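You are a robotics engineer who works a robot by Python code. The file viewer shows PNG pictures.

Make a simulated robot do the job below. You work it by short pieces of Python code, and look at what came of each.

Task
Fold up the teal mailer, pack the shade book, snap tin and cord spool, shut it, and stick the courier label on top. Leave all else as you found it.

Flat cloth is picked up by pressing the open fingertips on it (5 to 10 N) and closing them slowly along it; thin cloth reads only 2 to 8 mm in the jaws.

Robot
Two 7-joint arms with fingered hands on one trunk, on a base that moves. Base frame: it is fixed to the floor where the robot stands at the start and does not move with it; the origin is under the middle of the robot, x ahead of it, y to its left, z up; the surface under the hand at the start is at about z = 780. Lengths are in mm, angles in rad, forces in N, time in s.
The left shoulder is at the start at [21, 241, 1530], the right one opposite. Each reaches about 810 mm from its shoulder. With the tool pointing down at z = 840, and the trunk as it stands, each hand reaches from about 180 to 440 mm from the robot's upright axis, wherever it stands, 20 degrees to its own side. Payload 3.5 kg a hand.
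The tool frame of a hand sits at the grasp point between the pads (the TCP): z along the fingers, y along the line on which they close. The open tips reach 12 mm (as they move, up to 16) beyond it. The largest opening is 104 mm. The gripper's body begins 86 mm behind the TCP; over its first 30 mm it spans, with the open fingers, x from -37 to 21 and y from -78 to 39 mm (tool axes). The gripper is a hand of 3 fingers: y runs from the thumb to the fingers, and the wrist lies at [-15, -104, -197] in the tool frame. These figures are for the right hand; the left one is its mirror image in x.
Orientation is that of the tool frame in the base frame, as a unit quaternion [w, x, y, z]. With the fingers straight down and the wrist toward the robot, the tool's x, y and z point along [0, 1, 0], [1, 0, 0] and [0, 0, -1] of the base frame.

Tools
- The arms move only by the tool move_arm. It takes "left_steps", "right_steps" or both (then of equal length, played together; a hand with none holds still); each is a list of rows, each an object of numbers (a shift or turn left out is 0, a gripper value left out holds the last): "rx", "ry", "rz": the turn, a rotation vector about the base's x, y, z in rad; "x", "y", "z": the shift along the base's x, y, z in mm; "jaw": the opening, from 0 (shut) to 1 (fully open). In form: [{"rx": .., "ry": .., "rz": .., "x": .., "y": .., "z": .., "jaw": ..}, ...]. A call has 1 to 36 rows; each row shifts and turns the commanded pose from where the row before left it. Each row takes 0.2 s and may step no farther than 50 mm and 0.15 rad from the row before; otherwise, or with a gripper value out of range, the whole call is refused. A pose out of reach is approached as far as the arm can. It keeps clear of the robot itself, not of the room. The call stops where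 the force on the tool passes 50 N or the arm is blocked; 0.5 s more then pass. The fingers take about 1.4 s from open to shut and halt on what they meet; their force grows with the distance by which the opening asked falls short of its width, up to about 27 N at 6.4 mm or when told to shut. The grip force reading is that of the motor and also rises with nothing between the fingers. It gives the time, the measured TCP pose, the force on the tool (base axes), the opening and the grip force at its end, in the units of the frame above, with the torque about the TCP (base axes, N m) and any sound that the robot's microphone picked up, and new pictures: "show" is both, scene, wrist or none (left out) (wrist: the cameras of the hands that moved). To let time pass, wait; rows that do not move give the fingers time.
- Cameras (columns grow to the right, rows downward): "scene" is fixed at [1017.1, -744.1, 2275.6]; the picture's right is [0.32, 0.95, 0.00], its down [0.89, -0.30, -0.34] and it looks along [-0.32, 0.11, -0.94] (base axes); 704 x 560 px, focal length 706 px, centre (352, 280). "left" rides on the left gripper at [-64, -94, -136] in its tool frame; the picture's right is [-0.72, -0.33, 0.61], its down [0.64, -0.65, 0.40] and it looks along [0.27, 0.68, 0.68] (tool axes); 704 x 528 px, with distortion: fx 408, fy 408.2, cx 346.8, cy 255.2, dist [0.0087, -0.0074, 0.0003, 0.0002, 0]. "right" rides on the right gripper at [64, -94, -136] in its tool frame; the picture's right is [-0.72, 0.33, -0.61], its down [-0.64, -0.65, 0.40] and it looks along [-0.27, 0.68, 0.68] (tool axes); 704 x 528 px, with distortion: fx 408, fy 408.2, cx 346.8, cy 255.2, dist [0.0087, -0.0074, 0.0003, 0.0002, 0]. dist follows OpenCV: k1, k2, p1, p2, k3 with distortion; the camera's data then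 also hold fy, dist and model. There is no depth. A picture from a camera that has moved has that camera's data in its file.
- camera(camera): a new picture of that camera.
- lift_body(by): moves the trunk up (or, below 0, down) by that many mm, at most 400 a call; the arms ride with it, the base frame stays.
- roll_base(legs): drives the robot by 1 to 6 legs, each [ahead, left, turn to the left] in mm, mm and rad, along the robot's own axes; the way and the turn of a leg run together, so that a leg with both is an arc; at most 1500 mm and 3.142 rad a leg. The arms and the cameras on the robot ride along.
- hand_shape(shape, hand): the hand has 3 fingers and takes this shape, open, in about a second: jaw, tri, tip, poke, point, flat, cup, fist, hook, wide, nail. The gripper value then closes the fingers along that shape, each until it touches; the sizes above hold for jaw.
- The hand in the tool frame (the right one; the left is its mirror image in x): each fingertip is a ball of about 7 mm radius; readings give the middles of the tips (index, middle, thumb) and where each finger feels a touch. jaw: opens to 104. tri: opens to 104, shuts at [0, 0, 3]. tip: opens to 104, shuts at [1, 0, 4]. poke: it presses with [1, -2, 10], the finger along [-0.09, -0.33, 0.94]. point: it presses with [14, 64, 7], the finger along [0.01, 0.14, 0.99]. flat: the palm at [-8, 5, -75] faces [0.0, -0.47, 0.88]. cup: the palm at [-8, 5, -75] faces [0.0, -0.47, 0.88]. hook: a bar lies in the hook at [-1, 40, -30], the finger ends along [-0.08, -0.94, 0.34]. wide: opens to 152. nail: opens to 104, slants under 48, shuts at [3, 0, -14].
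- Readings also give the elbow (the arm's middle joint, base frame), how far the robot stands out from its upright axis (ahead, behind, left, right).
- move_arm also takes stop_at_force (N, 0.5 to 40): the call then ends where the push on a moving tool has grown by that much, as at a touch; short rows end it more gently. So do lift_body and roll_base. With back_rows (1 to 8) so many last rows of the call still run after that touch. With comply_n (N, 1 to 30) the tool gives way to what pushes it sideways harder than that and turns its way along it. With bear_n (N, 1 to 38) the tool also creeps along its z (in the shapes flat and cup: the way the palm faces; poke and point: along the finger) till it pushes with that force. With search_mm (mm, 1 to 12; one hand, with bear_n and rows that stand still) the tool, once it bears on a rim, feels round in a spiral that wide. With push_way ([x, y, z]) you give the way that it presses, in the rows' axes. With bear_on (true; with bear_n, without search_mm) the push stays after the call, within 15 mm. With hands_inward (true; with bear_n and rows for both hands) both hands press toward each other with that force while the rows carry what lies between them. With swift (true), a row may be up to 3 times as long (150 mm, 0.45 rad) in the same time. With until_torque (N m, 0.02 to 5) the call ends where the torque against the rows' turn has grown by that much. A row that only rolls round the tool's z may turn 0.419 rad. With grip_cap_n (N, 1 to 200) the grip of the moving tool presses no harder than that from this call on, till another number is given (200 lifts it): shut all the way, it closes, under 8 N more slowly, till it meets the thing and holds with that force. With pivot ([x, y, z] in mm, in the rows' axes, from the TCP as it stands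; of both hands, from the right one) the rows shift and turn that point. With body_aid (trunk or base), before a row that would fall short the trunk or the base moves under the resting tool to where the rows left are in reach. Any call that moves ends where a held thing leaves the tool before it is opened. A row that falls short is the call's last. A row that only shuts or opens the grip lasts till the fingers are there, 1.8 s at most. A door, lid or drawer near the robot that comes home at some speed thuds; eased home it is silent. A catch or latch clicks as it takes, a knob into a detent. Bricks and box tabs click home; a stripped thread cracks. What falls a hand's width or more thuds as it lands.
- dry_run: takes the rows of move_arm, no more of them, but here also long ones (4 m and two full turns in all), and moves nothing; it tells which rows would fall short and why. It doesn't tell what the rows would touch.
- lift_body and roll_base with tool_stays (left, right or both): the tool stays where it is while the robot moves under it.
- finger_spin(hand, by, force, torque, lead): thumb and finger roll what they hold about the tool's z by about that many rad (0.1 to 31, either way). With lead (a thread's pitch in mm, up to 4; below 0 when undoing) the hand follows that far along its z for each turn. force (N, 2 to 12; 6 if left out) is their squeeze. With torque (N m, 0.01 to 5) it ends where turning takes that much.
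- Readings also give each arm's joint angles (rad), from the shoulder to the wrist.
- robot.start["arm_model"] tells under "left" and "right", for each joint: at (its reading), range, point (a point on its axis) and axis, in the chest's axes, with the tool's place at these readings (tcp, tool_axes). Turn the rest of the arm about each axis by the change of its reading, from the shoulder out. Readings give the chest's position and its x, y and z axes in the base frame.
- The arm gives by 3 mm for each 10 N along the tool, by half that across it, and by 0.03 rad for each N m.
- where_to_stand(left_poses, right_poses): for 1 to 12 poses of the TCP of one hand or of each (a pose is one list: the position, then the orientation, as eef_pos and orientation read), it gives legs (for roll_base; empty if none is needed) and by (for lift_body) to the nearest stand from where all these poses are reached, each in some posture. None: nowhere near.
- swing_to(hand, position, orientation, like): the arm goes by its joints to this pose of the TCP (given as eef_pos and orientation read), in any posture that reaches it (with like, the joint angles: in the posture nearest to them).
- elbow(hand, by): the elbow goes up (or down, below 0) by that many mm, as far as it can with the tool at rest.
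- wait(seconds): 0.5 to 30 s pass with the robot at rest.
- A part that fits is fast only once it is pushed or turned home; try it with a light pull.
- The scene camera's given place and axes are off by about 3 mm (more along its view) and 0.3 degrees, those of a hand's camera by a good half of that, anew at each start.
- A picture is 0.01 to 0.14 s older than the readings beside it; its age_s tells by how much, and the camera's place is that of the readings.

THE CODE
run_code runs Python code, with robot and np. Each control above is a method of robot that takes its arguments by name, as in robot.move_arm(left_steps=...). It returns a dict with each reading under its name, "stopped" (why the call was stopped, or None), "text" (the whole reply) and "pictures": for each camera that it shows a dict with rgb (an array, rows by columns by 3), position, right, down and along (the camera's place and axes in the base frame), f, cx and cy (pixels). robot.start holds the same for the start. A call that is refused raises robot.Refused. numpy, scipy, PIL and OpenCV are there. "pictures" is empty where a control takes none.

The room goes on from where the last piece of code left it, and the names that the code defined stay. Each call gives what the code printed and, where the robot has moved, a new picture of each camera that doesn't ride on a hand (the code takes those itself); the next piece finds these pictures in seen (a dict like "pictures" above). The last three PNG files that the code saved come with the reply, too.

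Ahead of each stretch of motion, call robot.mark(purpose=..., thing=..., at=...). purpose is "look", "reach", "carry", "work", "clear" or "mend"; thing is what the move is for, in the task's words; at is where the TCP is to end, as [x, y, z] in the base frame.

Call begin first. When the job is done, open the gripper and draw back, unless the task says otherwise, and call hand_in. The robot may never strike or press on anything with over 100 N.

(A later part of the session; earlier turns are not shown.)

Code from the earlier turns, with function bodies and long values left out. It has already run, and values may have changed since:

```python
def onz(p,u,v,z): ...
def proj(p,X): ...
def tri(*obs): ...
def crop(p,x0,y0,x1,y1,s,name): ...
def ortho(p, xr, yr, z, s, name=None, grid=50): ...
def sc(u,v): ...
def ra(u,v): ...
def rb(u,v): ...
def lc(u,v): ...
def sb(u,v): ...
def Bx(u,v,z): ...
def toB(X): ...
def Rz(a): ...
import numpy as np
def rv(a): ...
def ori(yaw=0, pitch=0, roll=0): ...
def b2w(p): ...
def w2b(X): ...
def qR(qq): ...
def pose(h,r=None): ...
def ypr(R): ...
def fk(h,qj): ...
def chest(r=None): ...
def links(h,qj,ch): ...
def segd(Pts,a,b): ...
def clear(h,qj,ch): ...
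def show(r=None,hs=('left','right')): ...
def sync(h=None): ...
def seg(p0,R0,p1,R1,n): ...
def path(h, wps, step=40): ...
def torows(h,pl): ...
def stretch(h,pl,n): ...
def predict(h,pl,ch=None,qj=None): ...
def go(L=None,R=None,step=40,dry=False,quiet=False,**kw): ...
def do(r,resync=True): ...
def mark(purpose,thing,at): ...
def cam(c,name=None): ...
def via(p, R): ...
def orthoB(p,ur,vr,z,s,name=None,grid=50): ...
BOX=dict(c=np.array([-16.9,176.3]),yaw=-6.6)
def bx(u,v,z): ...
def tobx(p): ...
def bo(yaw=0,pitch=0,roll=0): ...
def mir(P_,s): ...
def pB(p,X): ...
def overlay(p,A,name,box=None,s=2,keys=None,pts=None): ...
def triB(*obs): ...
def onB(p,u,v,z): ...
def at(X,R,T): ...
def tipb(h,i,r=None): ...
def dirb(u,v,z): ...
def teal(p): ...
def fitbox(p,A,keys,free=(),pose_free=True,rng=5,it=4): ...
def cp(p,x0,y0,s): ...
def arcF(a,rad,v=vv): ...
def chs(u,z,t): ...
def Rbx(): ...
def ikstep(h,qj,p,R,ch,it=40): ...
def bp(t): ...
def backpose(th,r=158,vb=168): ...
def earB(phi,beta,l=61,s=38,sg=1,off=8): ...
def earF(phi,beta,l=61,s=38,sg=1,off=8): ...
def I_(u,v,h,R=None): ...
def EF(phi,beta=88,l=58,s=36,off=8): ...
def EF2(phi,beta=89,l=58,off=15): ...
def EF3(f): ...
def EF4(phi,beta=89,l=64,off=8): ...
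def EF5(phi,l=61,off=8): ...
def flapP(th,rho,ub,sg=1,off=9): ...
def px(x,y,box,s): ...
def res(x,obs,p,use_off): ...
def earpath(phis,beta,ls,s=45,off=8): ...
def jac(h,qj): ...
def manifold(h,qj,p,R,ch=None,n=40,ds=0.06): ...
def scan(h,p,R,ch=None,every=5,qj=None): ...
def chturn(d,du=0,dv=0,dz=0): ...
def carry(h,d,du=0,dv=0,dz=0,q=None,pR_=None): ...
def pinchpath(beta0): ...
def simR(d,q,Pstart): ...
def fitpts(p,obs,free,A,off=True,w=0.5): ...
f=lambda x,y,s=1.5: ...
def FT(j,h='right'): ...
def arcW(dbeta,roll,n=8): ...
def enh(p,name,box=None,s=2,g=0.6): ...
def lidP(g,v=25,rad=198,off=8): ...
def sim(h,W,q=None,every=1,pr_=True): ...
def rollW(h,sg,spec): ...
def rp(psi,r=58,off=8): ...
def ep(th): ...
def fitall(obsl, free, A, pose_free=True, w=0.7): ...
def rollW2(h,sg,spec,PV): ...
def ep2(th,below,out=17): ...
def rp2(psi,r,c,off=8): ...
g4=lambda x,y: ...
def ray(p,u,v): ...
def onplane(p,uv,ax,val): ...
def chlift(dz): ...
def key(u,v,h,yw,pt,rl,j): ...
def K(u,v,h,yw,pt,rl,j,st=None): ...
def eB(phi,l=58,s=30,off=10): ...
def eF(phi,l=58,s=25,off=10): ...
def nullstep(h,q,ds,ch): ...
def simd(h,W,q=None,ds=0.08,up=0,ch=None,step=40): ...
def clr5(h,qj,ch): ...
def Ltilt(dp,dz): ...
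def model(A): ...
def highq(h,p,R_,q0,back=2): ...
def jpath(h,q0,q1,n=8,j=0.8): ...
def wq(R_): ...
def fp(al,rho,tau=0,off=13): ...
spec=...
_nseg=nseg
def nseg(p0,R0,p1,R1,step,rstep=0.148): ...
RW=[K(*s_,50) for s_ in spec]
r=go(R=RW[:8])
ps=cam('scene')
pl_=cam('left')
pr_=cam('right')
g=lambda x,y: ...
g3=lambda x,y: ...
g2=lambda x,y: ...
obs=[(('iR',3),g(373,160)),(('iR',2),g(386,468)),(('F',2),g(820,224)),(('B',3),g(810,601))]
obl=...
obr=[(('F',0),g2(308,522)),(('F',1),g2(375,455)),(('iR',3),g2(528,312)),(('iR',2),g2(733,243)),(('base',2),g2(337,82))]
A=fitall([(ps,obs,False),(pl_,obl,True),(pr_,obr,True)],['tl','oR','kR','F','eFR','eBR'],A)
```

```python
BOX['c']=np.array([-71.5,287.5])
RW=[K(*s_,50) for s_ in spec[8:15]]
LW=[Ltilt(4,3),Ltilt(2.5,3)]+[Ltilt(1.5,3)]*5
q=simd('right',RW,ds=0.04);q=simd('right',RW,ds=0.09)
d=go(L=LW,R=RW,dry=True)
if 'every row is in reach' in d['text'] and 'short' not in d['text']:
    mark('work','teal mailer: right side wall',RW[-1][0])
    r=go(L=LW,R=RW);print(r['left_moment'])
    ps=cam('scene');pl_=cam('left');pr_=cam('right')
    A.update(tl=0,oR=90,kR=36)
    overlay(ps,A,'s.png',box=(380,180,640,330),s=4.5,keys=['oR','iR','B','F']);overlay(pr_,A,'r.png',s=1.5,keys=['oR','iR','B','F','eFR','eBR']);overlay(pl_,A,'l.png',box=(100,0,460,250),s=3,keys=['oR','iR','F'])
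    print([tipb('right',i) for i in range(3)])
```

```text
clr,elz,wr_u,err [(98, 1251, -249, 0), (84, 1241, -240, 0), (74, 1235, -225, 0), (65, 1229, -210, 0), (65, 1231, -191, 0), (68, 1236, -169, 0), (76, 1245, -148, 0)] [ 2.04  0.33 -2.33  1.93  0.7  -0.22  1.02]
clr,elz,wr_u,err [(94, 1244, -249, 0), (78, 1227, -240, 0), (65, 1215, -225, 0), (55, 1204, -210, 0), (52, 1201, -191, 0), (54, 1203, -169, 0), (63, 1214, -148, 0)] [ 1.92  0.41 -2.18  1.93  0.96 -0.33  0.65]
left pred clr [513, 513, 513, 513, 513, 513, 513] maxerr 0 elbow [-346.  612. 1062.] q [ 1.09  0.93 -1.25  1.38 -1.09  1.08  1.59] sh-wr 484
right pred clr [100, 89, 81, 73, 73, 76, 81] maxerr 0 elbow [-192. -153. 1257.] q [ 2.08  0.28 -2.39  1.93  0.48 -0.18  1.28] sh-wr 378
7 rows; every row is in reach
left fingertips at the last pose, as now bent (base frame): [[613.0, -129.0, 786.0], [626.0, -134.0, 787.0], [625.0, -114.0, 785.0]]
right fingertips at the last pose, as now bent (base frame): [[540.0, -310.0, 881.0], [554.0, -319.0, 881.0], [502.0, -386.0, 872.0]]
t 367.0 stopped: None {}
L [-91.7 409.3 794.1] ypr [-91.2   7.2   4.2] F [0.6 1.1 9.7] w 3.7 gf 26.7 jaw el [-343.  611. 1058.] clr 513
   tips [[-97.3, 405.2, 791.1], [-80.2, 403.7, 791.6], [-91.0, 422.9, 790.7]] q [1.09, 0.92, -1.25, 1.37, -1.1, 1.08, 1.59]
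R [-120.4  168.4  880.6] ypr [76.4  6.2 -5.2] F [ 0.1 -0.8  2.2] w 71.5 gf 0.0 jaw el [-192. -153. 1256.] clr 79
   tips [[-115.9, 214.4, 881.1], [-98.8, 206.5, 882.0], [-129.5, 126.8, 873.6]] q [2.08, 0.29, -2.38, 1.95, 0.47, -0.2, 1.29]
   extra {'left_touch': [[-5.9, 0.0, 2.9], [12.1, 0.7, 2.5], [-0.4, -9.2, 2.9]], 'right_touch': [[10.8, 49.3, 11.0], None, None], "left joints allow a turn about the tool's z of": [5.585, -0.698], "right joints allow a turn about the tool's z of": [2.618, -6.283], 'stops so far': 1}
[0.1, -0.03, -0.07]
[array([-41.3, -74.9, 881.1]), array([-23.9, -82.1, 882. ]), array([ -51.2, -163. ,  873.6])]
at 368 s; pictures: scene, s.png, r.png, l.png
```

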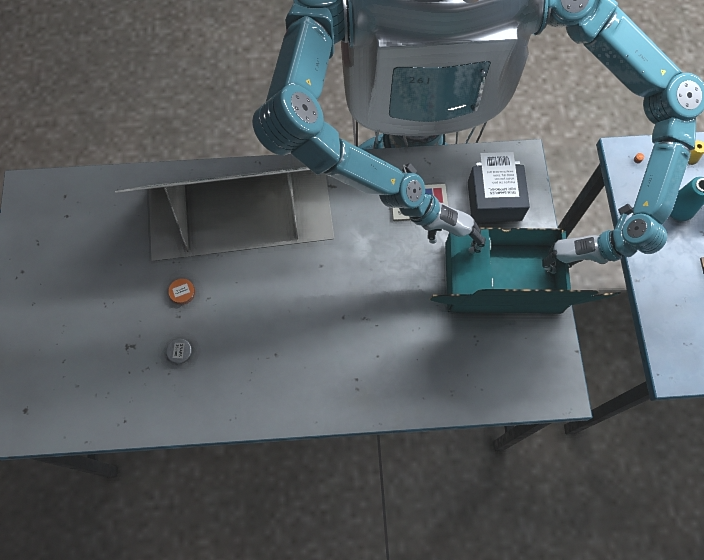

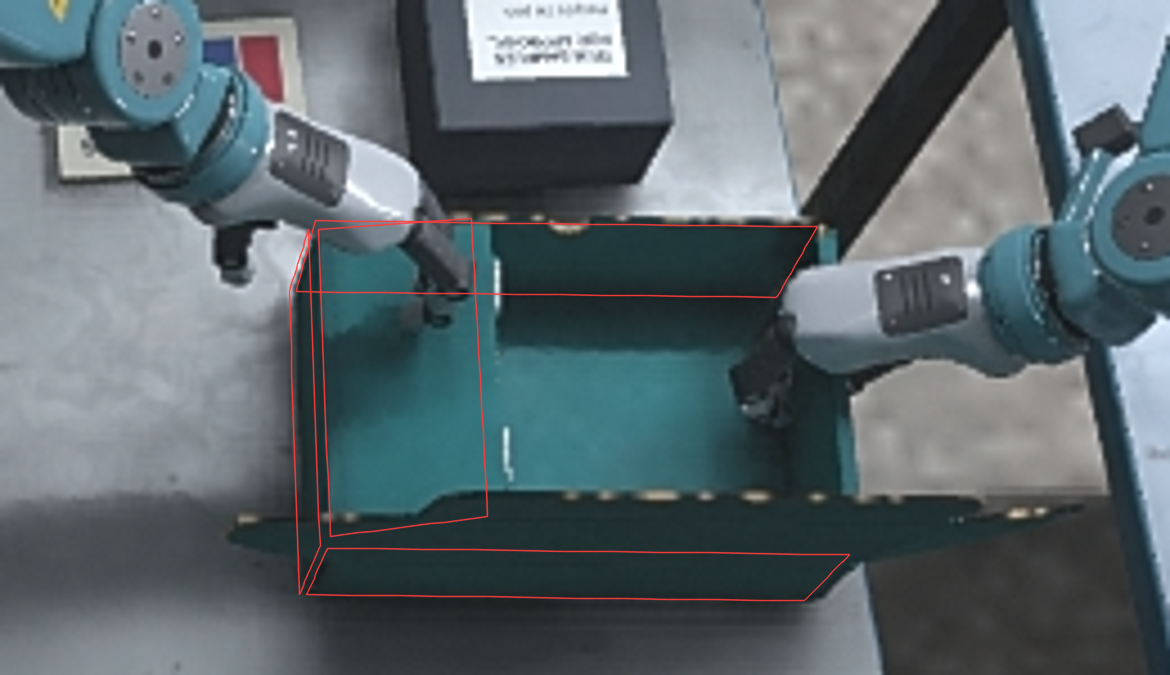

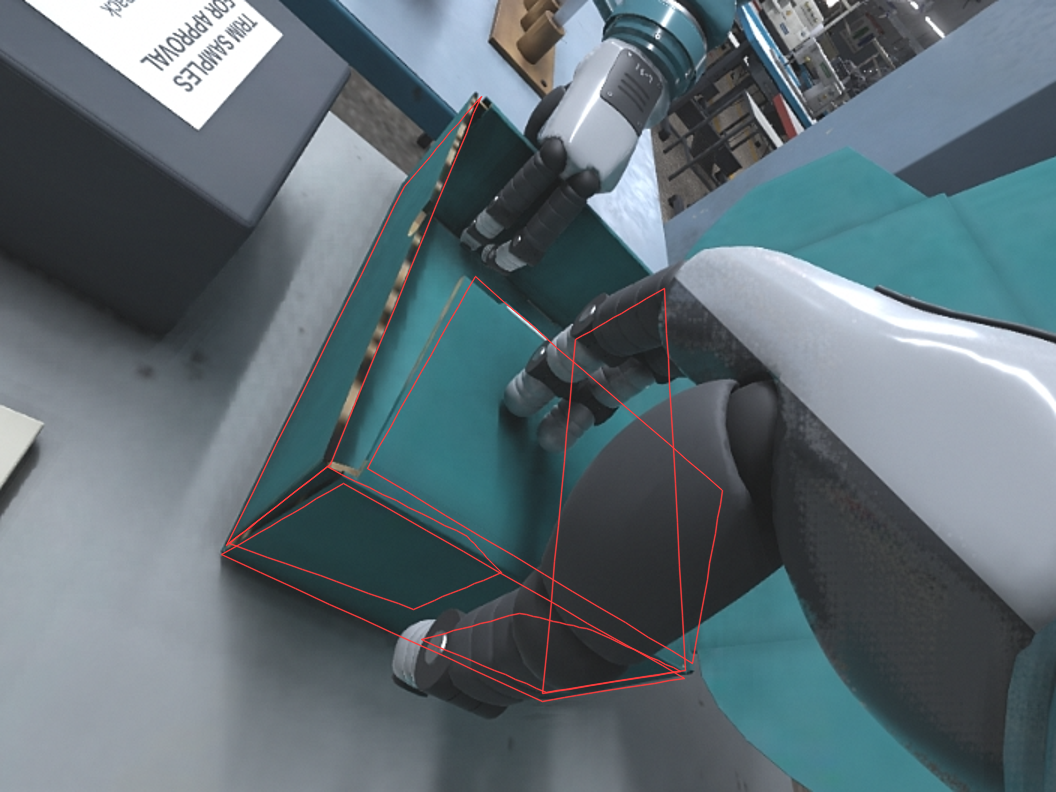

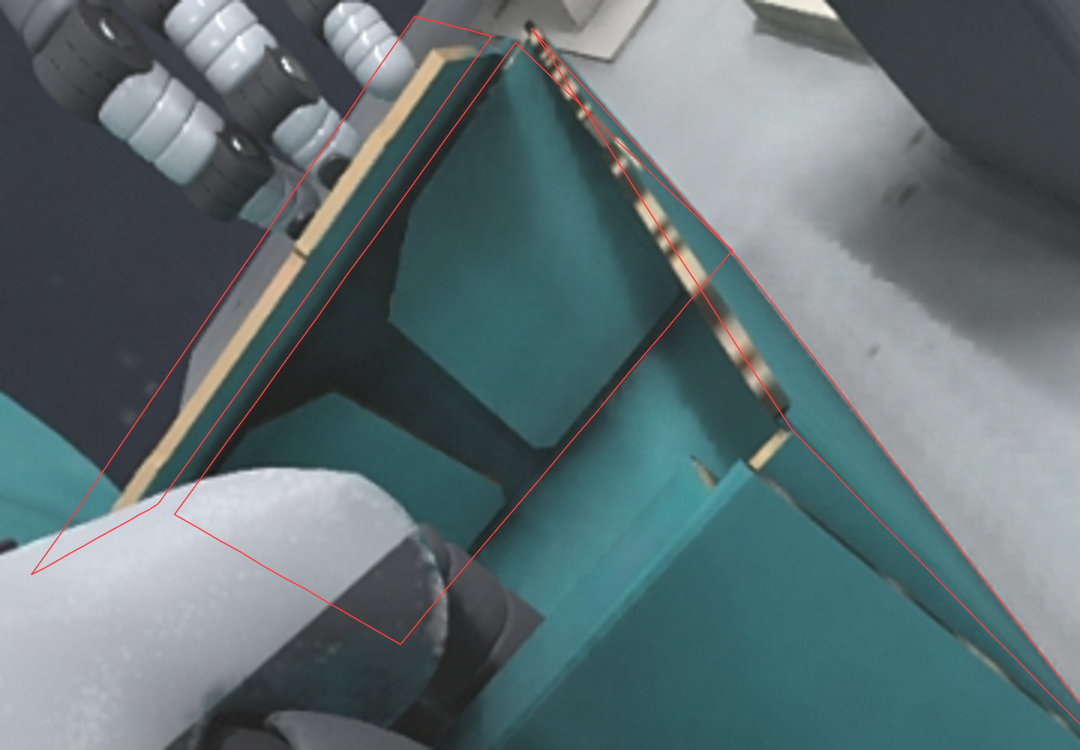

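```python
obs=[(('F',2),g(820,222)),(('B',3),g(808,601)),(('iR',3),g(490,224))]
obl=[(('F',1),g3(531,25)),(('eFR',2),g3(390,318)),(('eFR',1),g3(542,448)),(('eBR',2),g3(335,394)),(('eBR',1),g3(503,490)),(('F',2),g3(785,412)),(('iR',3),g3(440,52))]
obr=[(('F',0),g2(226,545)),(('F',1),g2(330,466)),(('iR',3),g2(464,279)),(('F',2),g2(478,95)),(('oR',2),g2(690,672))]
A=fitall([(ps,obs,False),(pl_,obl,True),(pr_,obr,True)],['tl','oR','kR','F','eFR','eBR'],dict(A,tl=0.3))
print(np.array([tobx(x)-[0,0,781.2] for x in model(A)['iR']]).round(1));print([tipb('right',i) for i in range(3)])
sb_=[(u,-rp2(ps_,rr,c)[0],rp2(ps_,rr,c)[1],yw,pt,rl,j) for ps_,rr,c,u,yw,pt,rl,j in [(180,45,(120,80),-30,84,4,-6,.65),(195,46,(120,79),-29,87,1,-6,.6),(210,47,(120,78),-28,88,0,-6,.54),(225,48,(120,77),-28,88,0,-6,.46),(240,47,(120,77),-28,88,1,-6,.36),(253,46,(120,77),-28,88,3,-6,.26),(262,45,(120,77),-28,88,5,-6,.17)]]
RW=[K(*s_,50) for s_ in sb_];q=simd('right',RW,ds=0.04)
d=go(R=RW,dry=True)
```

```text
c [-71.1 287.6] yaw -2.2 {'tl': 0.4, 'oR': 92.6, 'kR': 38.1, 'F': 85.2, 'eFR': 102.4, 'eBR': 105.3} off [ 0.5 -1.   1.3 -0.2 -1.5  0.1] res [-0.6  0.5 -0.8 -0.2 -1.8  0.3  0.3 -0.7  0.9 -1.6 -0.9 -0.7 -0.3  0.
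  0.7  4.  -0.7  4.   2.1  0.2  0.4 -0.1 -0.1 -0.1 -1.1  0.1  0.6  1.4
  0.1 -0.6 -0.2  0.1  0.2 -0.2 -0.7 -0.6]
[[ -78.5 -117.4   83.8]
 [  78.5 -117.4   83.8]
 [  75.5  -45.2   97.7]
 [ -75.5  -45.2   97.7]]
[array([-41.9, -74.9, 881.1]), array([-24.6, -82.1, 882. ]), array([ -52.2, -163. ,  873.6])]
clr,elz,wr_u,err [(93, 1261, -134, 0), (106, 1266, -124, 0), (106, 1259, -121, 0), (98, 1246, -120, 0), (86, 1233, -120, 0), (71, 1219, -120, 0), (60, 1207, -120, 0)] [ 1.91  0.23 -2.43  1.72  0.48 -0.02  1.07]
right pred clr [93, 106, 105, 98, 86, 71, 60] maxerr 0 elbow [-180. -137. 1207.] q [ 1.91  0.23 -2.43  1.72  0.39 -0.02  1.16] sh-wr 423
7 rows; every row is in reach
right fingertips at the last pose, as now bent (base frame): [[544.0, -311.0, 815.0], [559.0, -318.0, 817.0], [519.0, -393.0, 809.0]]
at 368 s; pictures: scene
```

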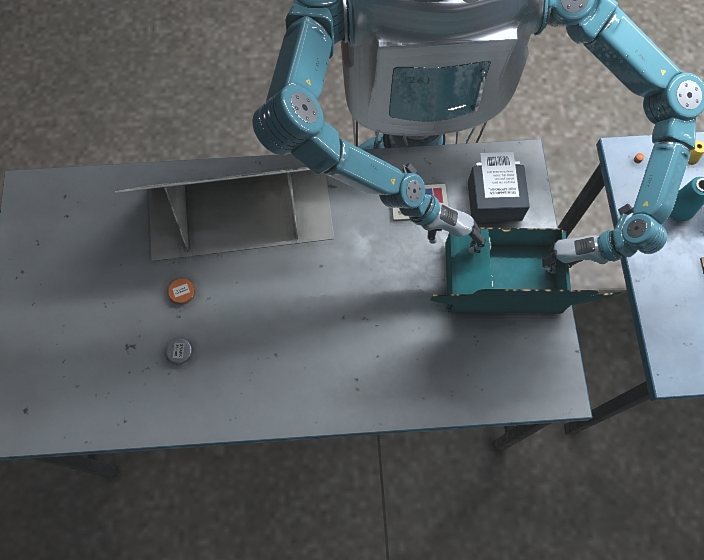

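```python
mark('work','teal mailer: right side wall',RW[4][0])
r=go(R=RW[:5],stop_at_force=8);show(r,('left',))
ps=cam('scene');pl_=cam('left');pr_=cam('right')
A.update(tl=0,oR=90,kR=75,eFR=92,eBR=92)
overlay(pr_,A,'r.png',s=1.5,keys=['oR','iR','B','F']);enh(pl_,'l.png',box=(100,0,460,250),s=3,g=0.8)
print([tipb('right',i) for i in range(3)])
```

```text
t 371.0 stopped: None {}
R [-108.6  175.5  824.3] ypr [85.7  1.  -6. ] F [-0.   0.8  2.9] w 39.2 gf 5.4 jaw el [-179. -104. 1233.] clr 86
   tips [[-112.6, 202.6, 821.1], [-95.2, 203.1, 821.7], [-111.5, 154.1, 821.7]] q [2.0, 0.11, -2.5, 1.72, 0.46, -0.02, 1.22]
   extra {'left_touch': [[-6.5, -0.8, 3.1], [8.8, 0.9, 2.1], [-0.2, -9.2, 3.2]], 'right_touch': [[6.1, 22.3, 6.0], None, None], "right joints allow a turn about the tool's z of": [2.967, -1.92], 'stops so far': 1}
t 371.0 stopped: None {}
L [-91.  409.1 794.8] ypr [-91.    7.3   4.4] F [2.6 1.  9.8] w 4.1 gf 26.4 jaw el [-343.  611. 1058.] clr 513
   tips [[-98.0, 404.9, 791.9], [-82.1, 403.9, 792.8], [-91.1, 421.6, 791.0]] q [1.09, 0.92, -1.25, 1.37, -1.1, 1.08, 1.59]
   extra {'left_touch': [[-6.5, -0.8, 3.1], [8.8, 0.9, 2.1], [-0.2, -9.2, 3.2]], 'right_touch': [[6.1, 22.3, 6.0], None, None], "right joints allow a turn about the tool's z of": [2.967, -1.92], 'stops so far': 1}
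[array([-38.2, -86.6, 821.1]), array([-20.9, -85.3, 821.7]), array([ -35.2, -135. ,  821.7])]
at 371 s; pictures: scene, r.png, l.png
```

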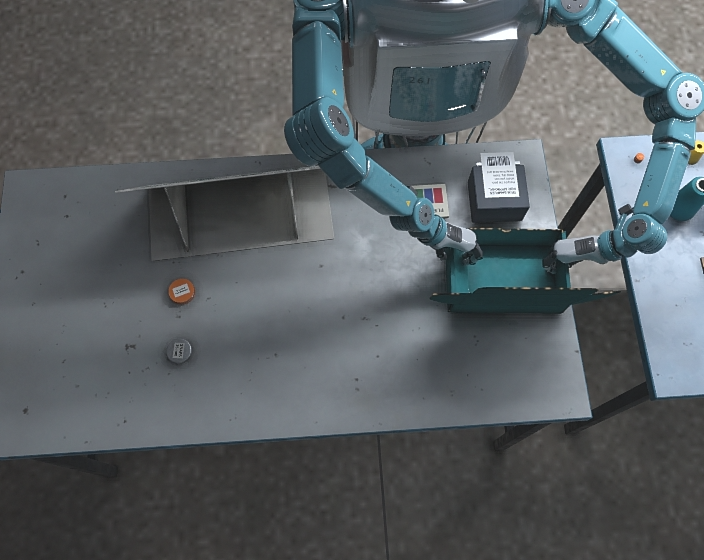

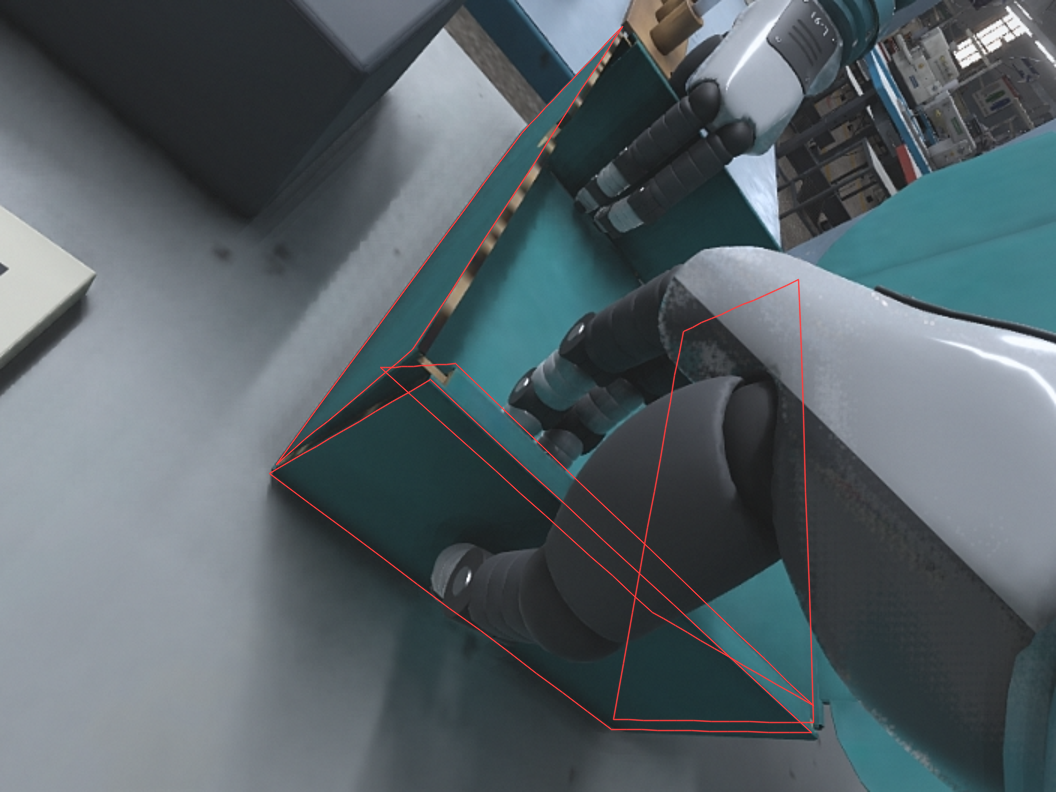

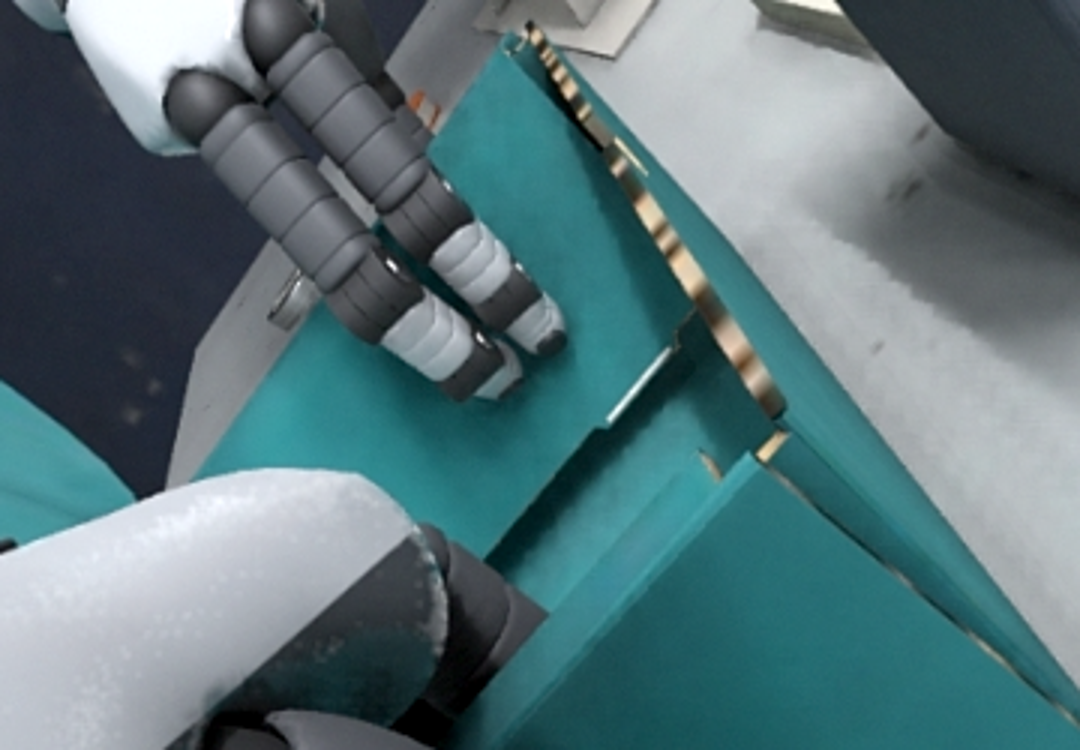

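```python
Rf=bo(88,7,-6);pf=bx(-30,-122.5,781.2+37)
mark('work','teal mailer: right side wall',pf)
r=go(R=[RW[5],RW[6],(pf,Rf,0.08),(None,None,0.0),(None,None,0.0),(None,None,0.0)],grip_cap_n=200)
print([tipb('right',i) for i in range(3)],r['right_moment'],r.get('heard'))
pl_=cam('left');pr_=cam('right')
A.update(oR=90,kR=90,eFR=90,eBR=90)
overlay(pr_,A,'r.png',s=1.5,keys=['oR','iR','B','F']);enh(pl_,'l.png',box=(200,0,400,200),s=5,g=0.7)
```

```text
t 373.6 stopped: None {}
R [-106.3  167.   817.4] ypr [85.8  7.2 -6. ] F [0.2 2.6 0.5] w 22.7 gf 19.5 jaw el [-177. -151. 1198.] clr 52
   tips [[-111.1, 186.6, 815.0], [-93.8, 187.0, 817.1], [-106.8, 155.1, 814.7]] q [1.88, 0.28, -2.39, 1.73, 0.36, -0.02, 1.13]
   extra {'left_mean force': [1.27, -1.87, 10.4], 'left_touch': [[-6.9, 1.4, 3.6], [9.3, 0.1, 1.5], [-0.7, -8.8, 3.4]], 'right_mean force': [1.54, 4.05, 0.14], 'right_touch': [[5.7, 15.5, 4.6], [-11.1, 15.0, 4.6], [0.5, -6.5, 2.3]], "right joints allow a turn about the tool's z of": [2.967, -2.443], 'stops so far': 1}
[array([ -36.1, -102.5,  815. ]), array([ -18.8, -101.4,  817.1]), array([ -30.6, -133.8,  814.7])] [0.07, -0.04, 0.01] None
at 374 s; pictures: scene, r.png, l.png
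```

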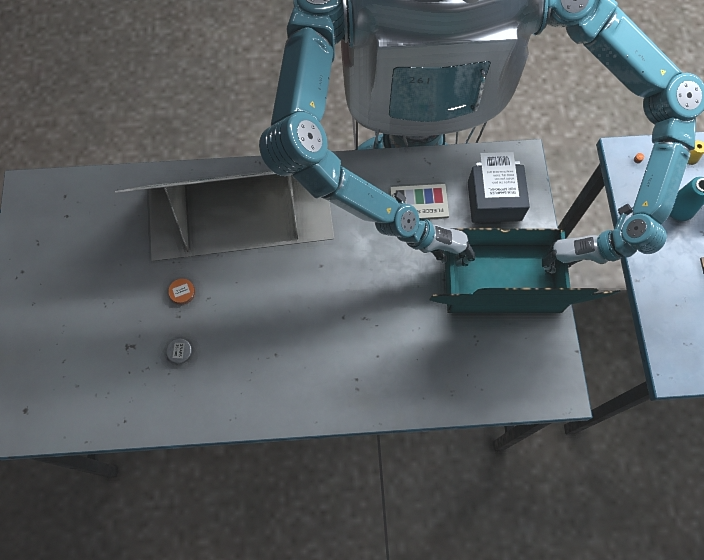

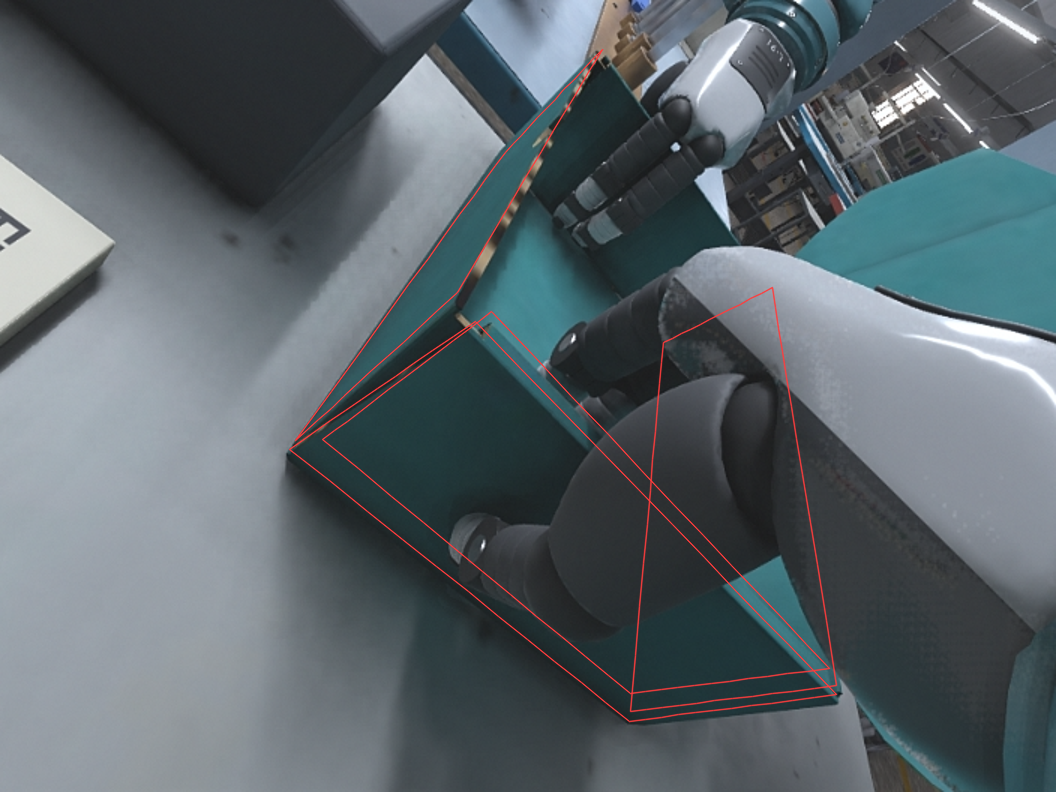

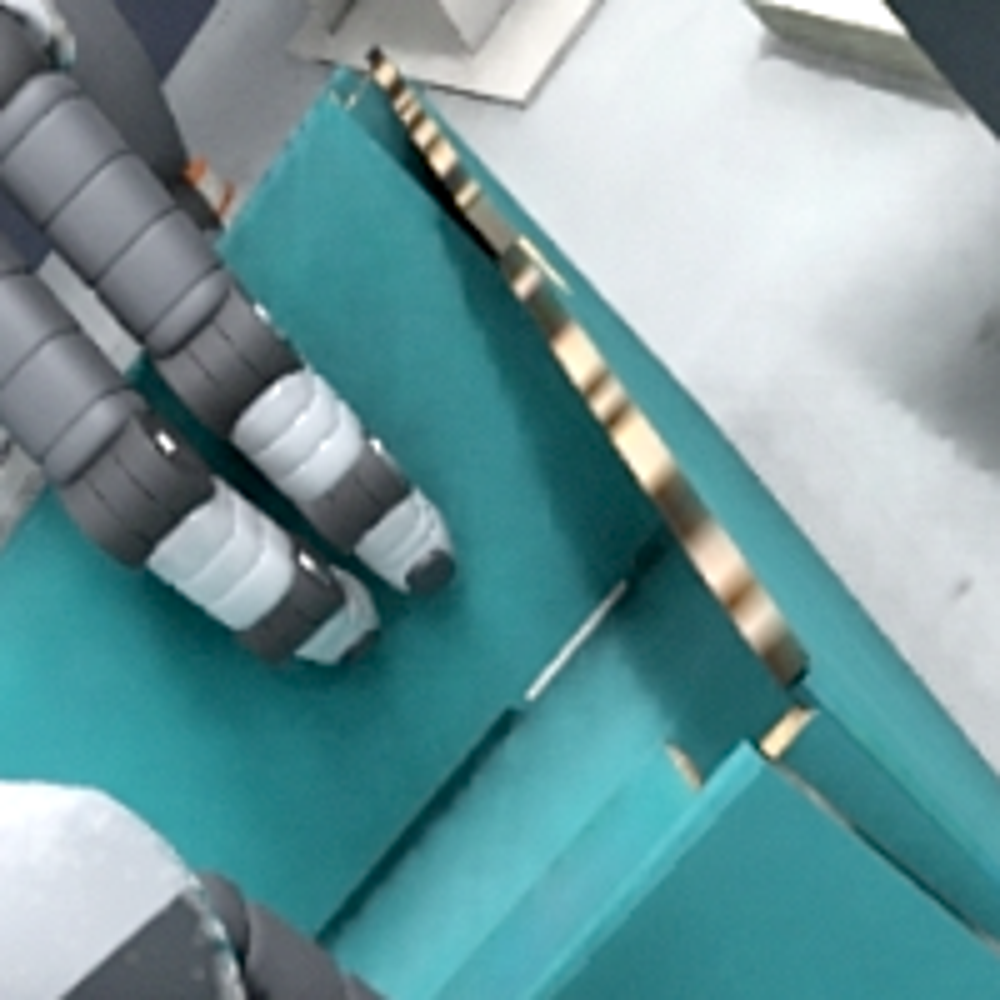

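```python
RW=[(pf+dirb(0,1,1.5),bo(88,10.5,-6),0.0),(pf+dirb(0,1,3),bo(88,14,-6),0.0),(None,None,0.0),(None,None,0.0),(None,None,0.0)]
q=simd('right',RW,ds=0.04);print(clr5('right',q,chest()))
d=go(R=RW,dry=True)
if 'every row is in reach' in d['text'] and clear('right',q,chest())>25:
    r=go(R=RW)
    print([tipb('right',i) for i in range(3)],r['right_moment'],r.get('heard'))
    pl_=cam('left');pr_=cam('right')
    overlay(pr_,A,'r.png',s=1.5,keys=['oR','iR','B','F']);enh(pl_,'l.png',box=(200,0,400,200),s=5,g=0.7)
```

```text
clr,elz,wr_u,err [(41, 1183, -119, 0), (31, 1166, -119, 0), (31, 1166, -119, 0), (31, 1166, -119, 0), (31, 1165, -119, 0)] [ 1.76  0.41 -2.27  1.72  0.2   0.03  1.14]
[72, 31, 121, 240, 139]
right pred clr [41, 31, 31, 31, 31] maxerr 0 elbow [-187. -186. 1166.] q [ 1.77  0.41 -2.28  1.72  0.28  0.03  1.06] sh-wr 422
5 rows; every row is in reach
right fingertips at the last pose, as now bent (base frame): [[533.0, -341.0, 821.0], [550.0, -345.0, 823.0], [532.0, -360.0, 819.0]]
t 375.9 stopped: None {}
R [-105.2  165.9  819.5] ypr [85.5 13.7 -6.1] F [ 0.1 -3.7 -1. ] w 12.2 gf 27.1 jaw el [-184. -186. 1161.] clr 29
   tips [[-110.6, 177.9, 818.7], [-94.1, 178.8, 820.4], [-106.5, 158.7, 817.8]] q [1.76, 0.41, -2.28, 1.73, 0.28, 0.01, 1.05]
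   extra {'left_mean force': [1.07, 1.19, 9.98], 'left_touch': [[-7.6, 0.7, 2.3], [8.7, 1.3, 2.0], [-2.4, -9.5, 3.2]], 'right_mean force': [-1.36, -4.21, -0.05], 'right_touch': [[5.1, 7.0, 1.3], [-10.1, 8.1, 2.3], [0.9, -1.8, 0.2]], "right joints allow a turn about the tool's z of": [3.142, -4.887], 'stops so far': 1}
[array([ -35.3, -111.2,  818.7]), array([ -18.8, -109.7,  820.4]), array([ -30.4, -130.2,  817.8])] [-0.04, -0.02, -0.03] None
at 376 s; pictures: scene, r.png, l.png
```

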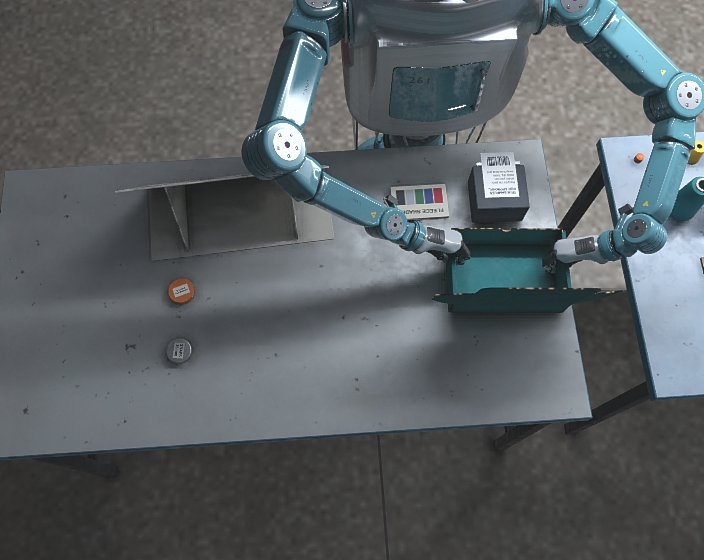

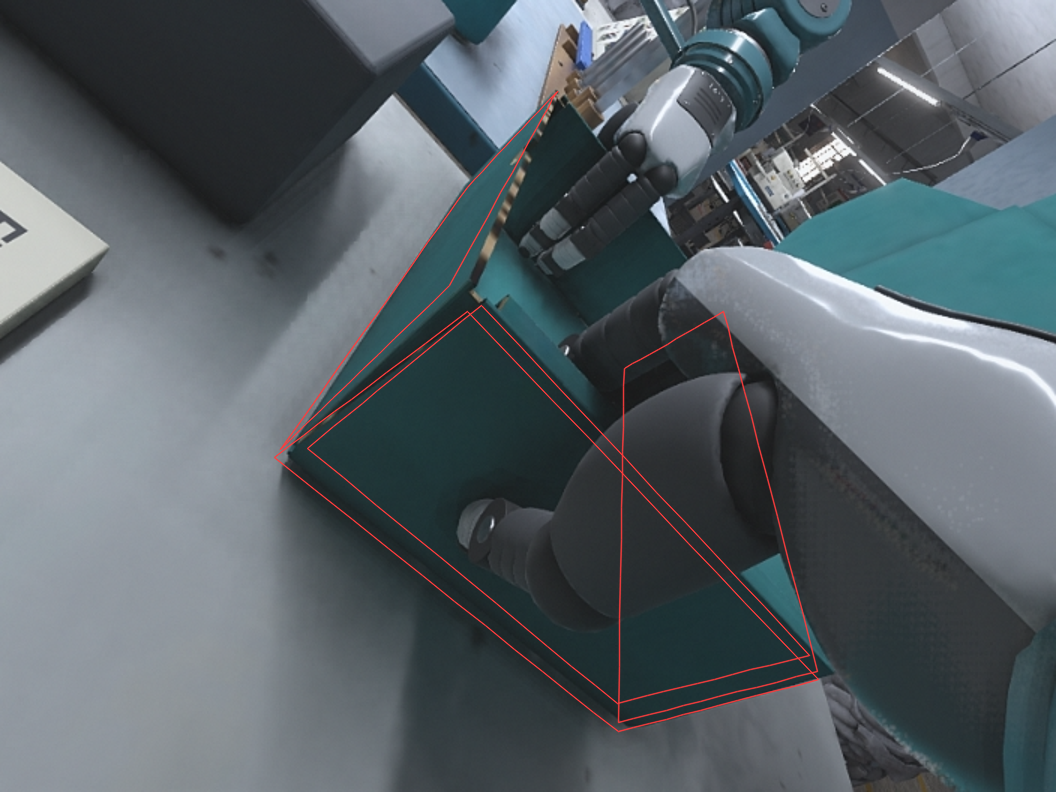

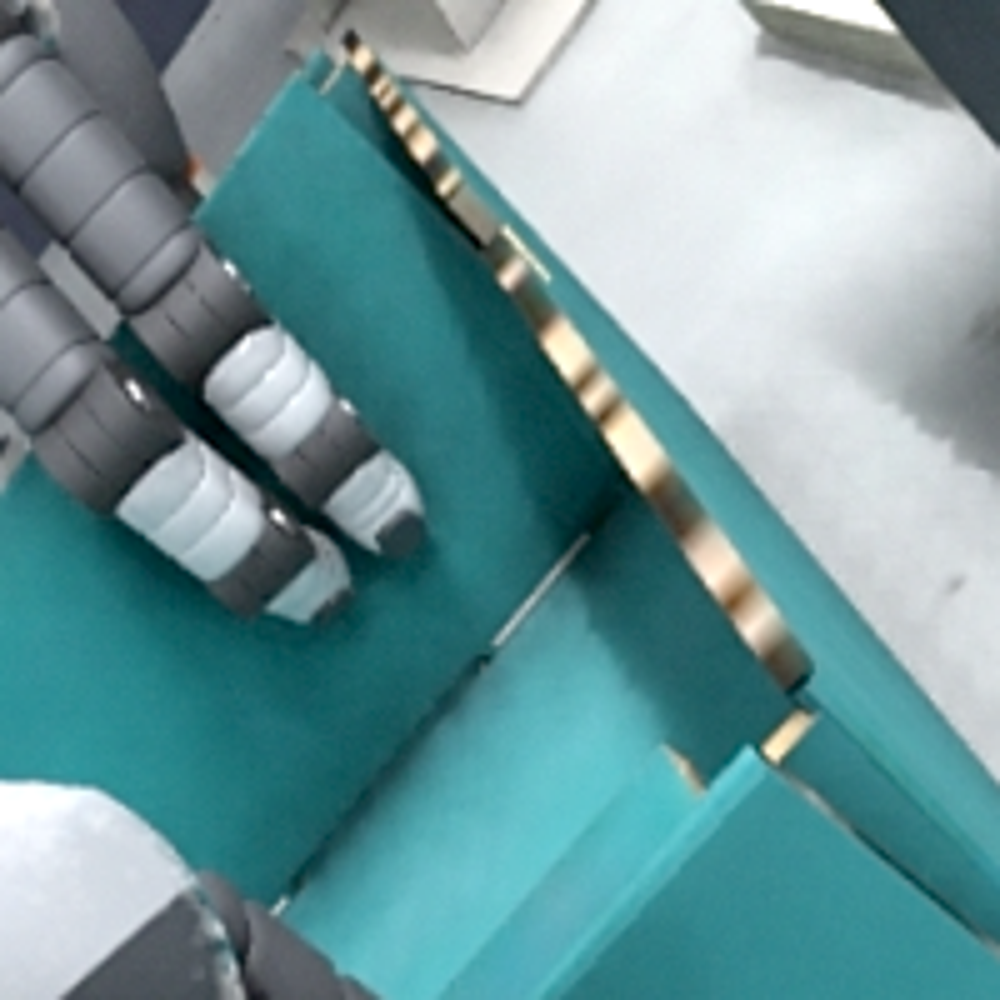

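```python
RW=[(pf+dirb(0,0,1.5),bo(88,10,-6),0.0),(pf+dirb(0,-1,0),bo(88,6,-6),0.0),(pf+dirb(0,-1.5,-2),bo(88,2,-6),0.0),(None,None,0.0),(None,None,0.0)]
r=go(R=RW)
print([tipb('right',i) for i in range(3)],r['right_moment'],r.get('heard'))
pl_=cam('left');pr_=cam('right')
overlay(pr_,A,'r.png',s=1.5,keys=['oR','iR','B','F']);enh(pl_,'l.png',box=(200,0,400,200),s=5,g=0.7)
```

```text
t 377.0 stopped: None {}
R [-105.6  165.7  817.3] ypr [85.8  2.5 -6.2] F [1.  1.6 1.2] w 12.1 gf 26.9 jaw el [-180. -125. 1218.] clr 70
   tips [[-110.8, 177.5, 814.2], [-94.4, 177.5, 817.5], [-107.0, 158.4, 817.0]] q [1.96, 0.18, -2.47, 1.72, 0.43, -0.03, 1.18]
   extra {'left_mean force': [0.85, 0.45, 10.38], 'left_touch': [[-7.3, 0.7, 2.8], [9.2, 0.9, 2.2], [-1.8, -9.6, 2.7]], 'right_mean force': [1.14, -0.22, 1.28], 'right_touch': [[6.0, 6.5, 3.3], [-9.5, 8.2, 3.1], [0.9, -2.3, 1.1]], "right joints allow a turn about the tool's z of": [2.967, -2.094], 'stops so far': 1}
[array([ -35.5, -111.6,  814.2]), array([ -19.1, -110.9,  817.5]), array([ -30.9, -130.5,  817. ])] [0.06, -0.02, 0.02] None
at 377 s; pictures: scene, r.png, l.png
```

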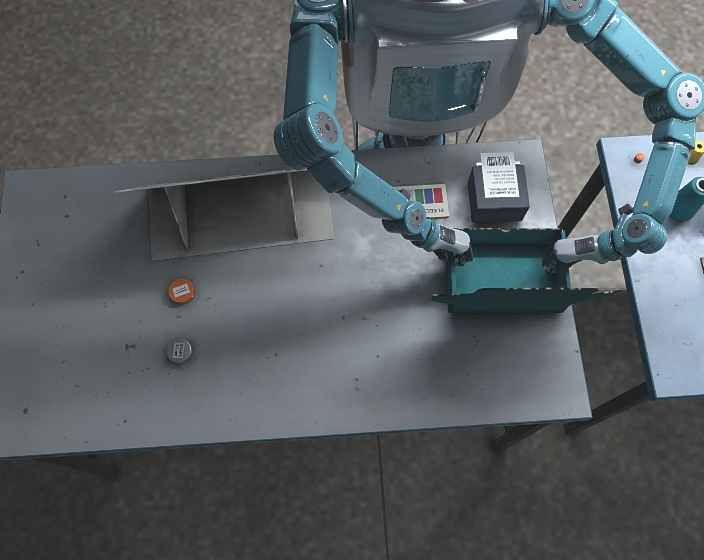

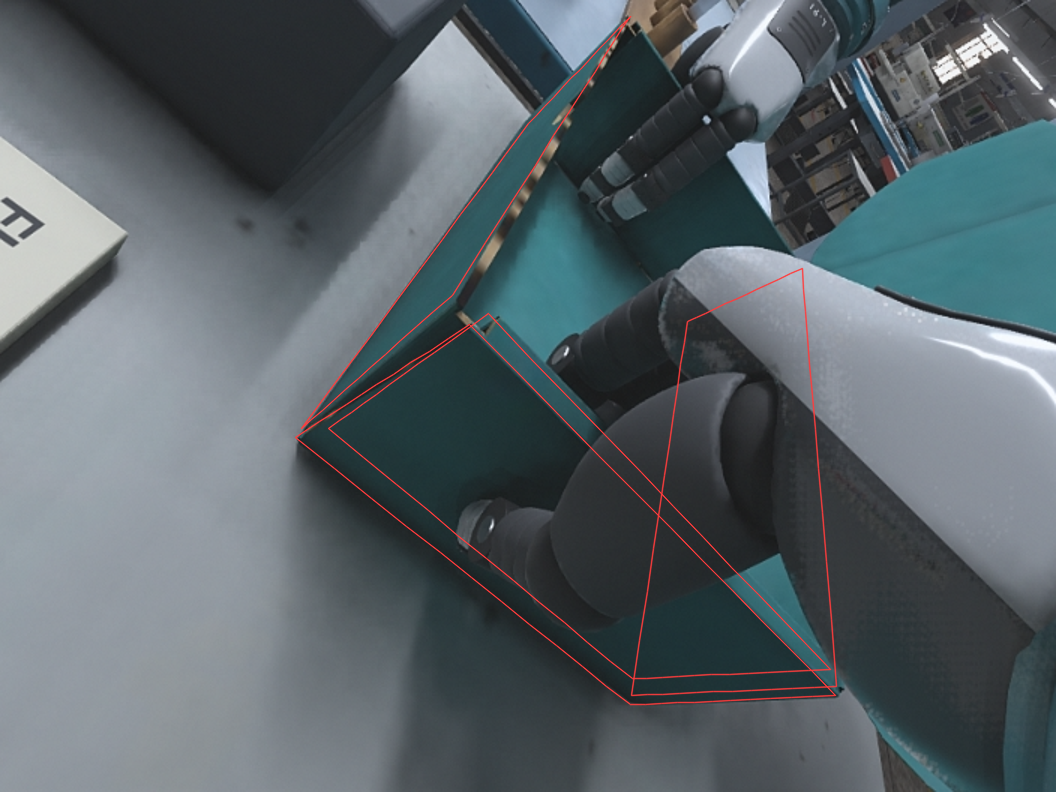

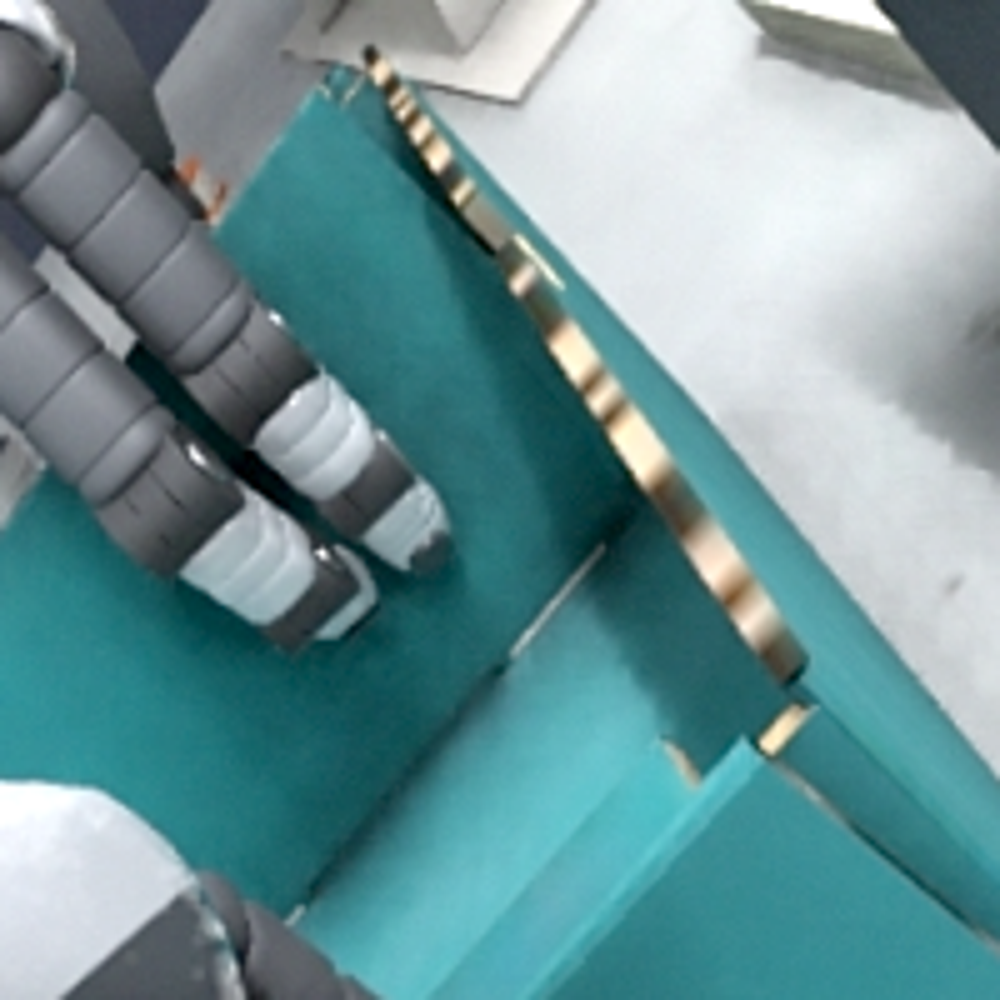

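```python
RW=[(pf+dirb(0,-1.5,-3),bo(88,-2,-6),0.0),(pf+dirb(0,-1.5,-4.5),bo(88,-6,-6),0.0),(None,None,0.0),(None,None,0.0)]
d=go(R=RW,dry=True)
if 'every row is in reach' in d['text']:
    r=go(R=RW)
    print([tipb('right',i) for i in range(3)],r['right_moment'],r.get('heard'))
    pl_=cam('left');pr_=cam('right')
    enh(pr_,'r.png',box=(180,150,420,350),s=4.5,g=0.6);enh(pl_,'l.png',box=(200,0,400,200),s=5,g=0.7)
```

```text
right pred clr [90, 116, 115, 115] maxerr 29 elbow [-189.  -60. 1252.] q [ 2.07 -0.04 -2.57  1.67  0.46  0.03  1.37] sh-wr 431
4 rows; every row is in reach
right fingertips at the last pose, as now bent (base frame): [[533.0, -344.0, 808.0], [548.0, -349.0, 811.0], [531.0, -362.0, 814.0]]
t 379.6 stopped: None {}
R [-107.5  165.9  816.2] ypr [85.8 -5.6 -5.8] F [-0.6 -0.9  6.8] w 12.9 gf 27.2 jaw el [-182. -167. 1140.] clr 35
   tips [[-110.7, 177.5, 812.5], [-95.4, 177.2, 815.0], [-109.4, 159.1, 816.4]] q [1.63, 0.35, -1.96, 1.68, 1.34, -0.61, -0.04]
   extra {'left_mean force': [1.45, -0.41, 9.95], 'left_touch': [[-6.6, 0.7, 2.5], [9.7, 1.1, 2.5], [-1.9, -9.1, 2.5]], 'right_mean force': [-0.82, 1.15, 7.22], 'right_touch': [[3.7, 7.4, 2.7], [-9.9, 7.2, 1.3], [1.0, -2.5, 0.1]], "right joints allow a turn about the tool's z of": [3.142, -1.92], 'stops so far': 1}
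[array([ -35.3, -111.6,  812.5]), array([ -20. , -111.3,  815. ]), array([ -33.4, -129.9,  816.4])] [0.09, -0.03, 0.07] None
at 380 s; pictures: scene, r.png, l.png
```

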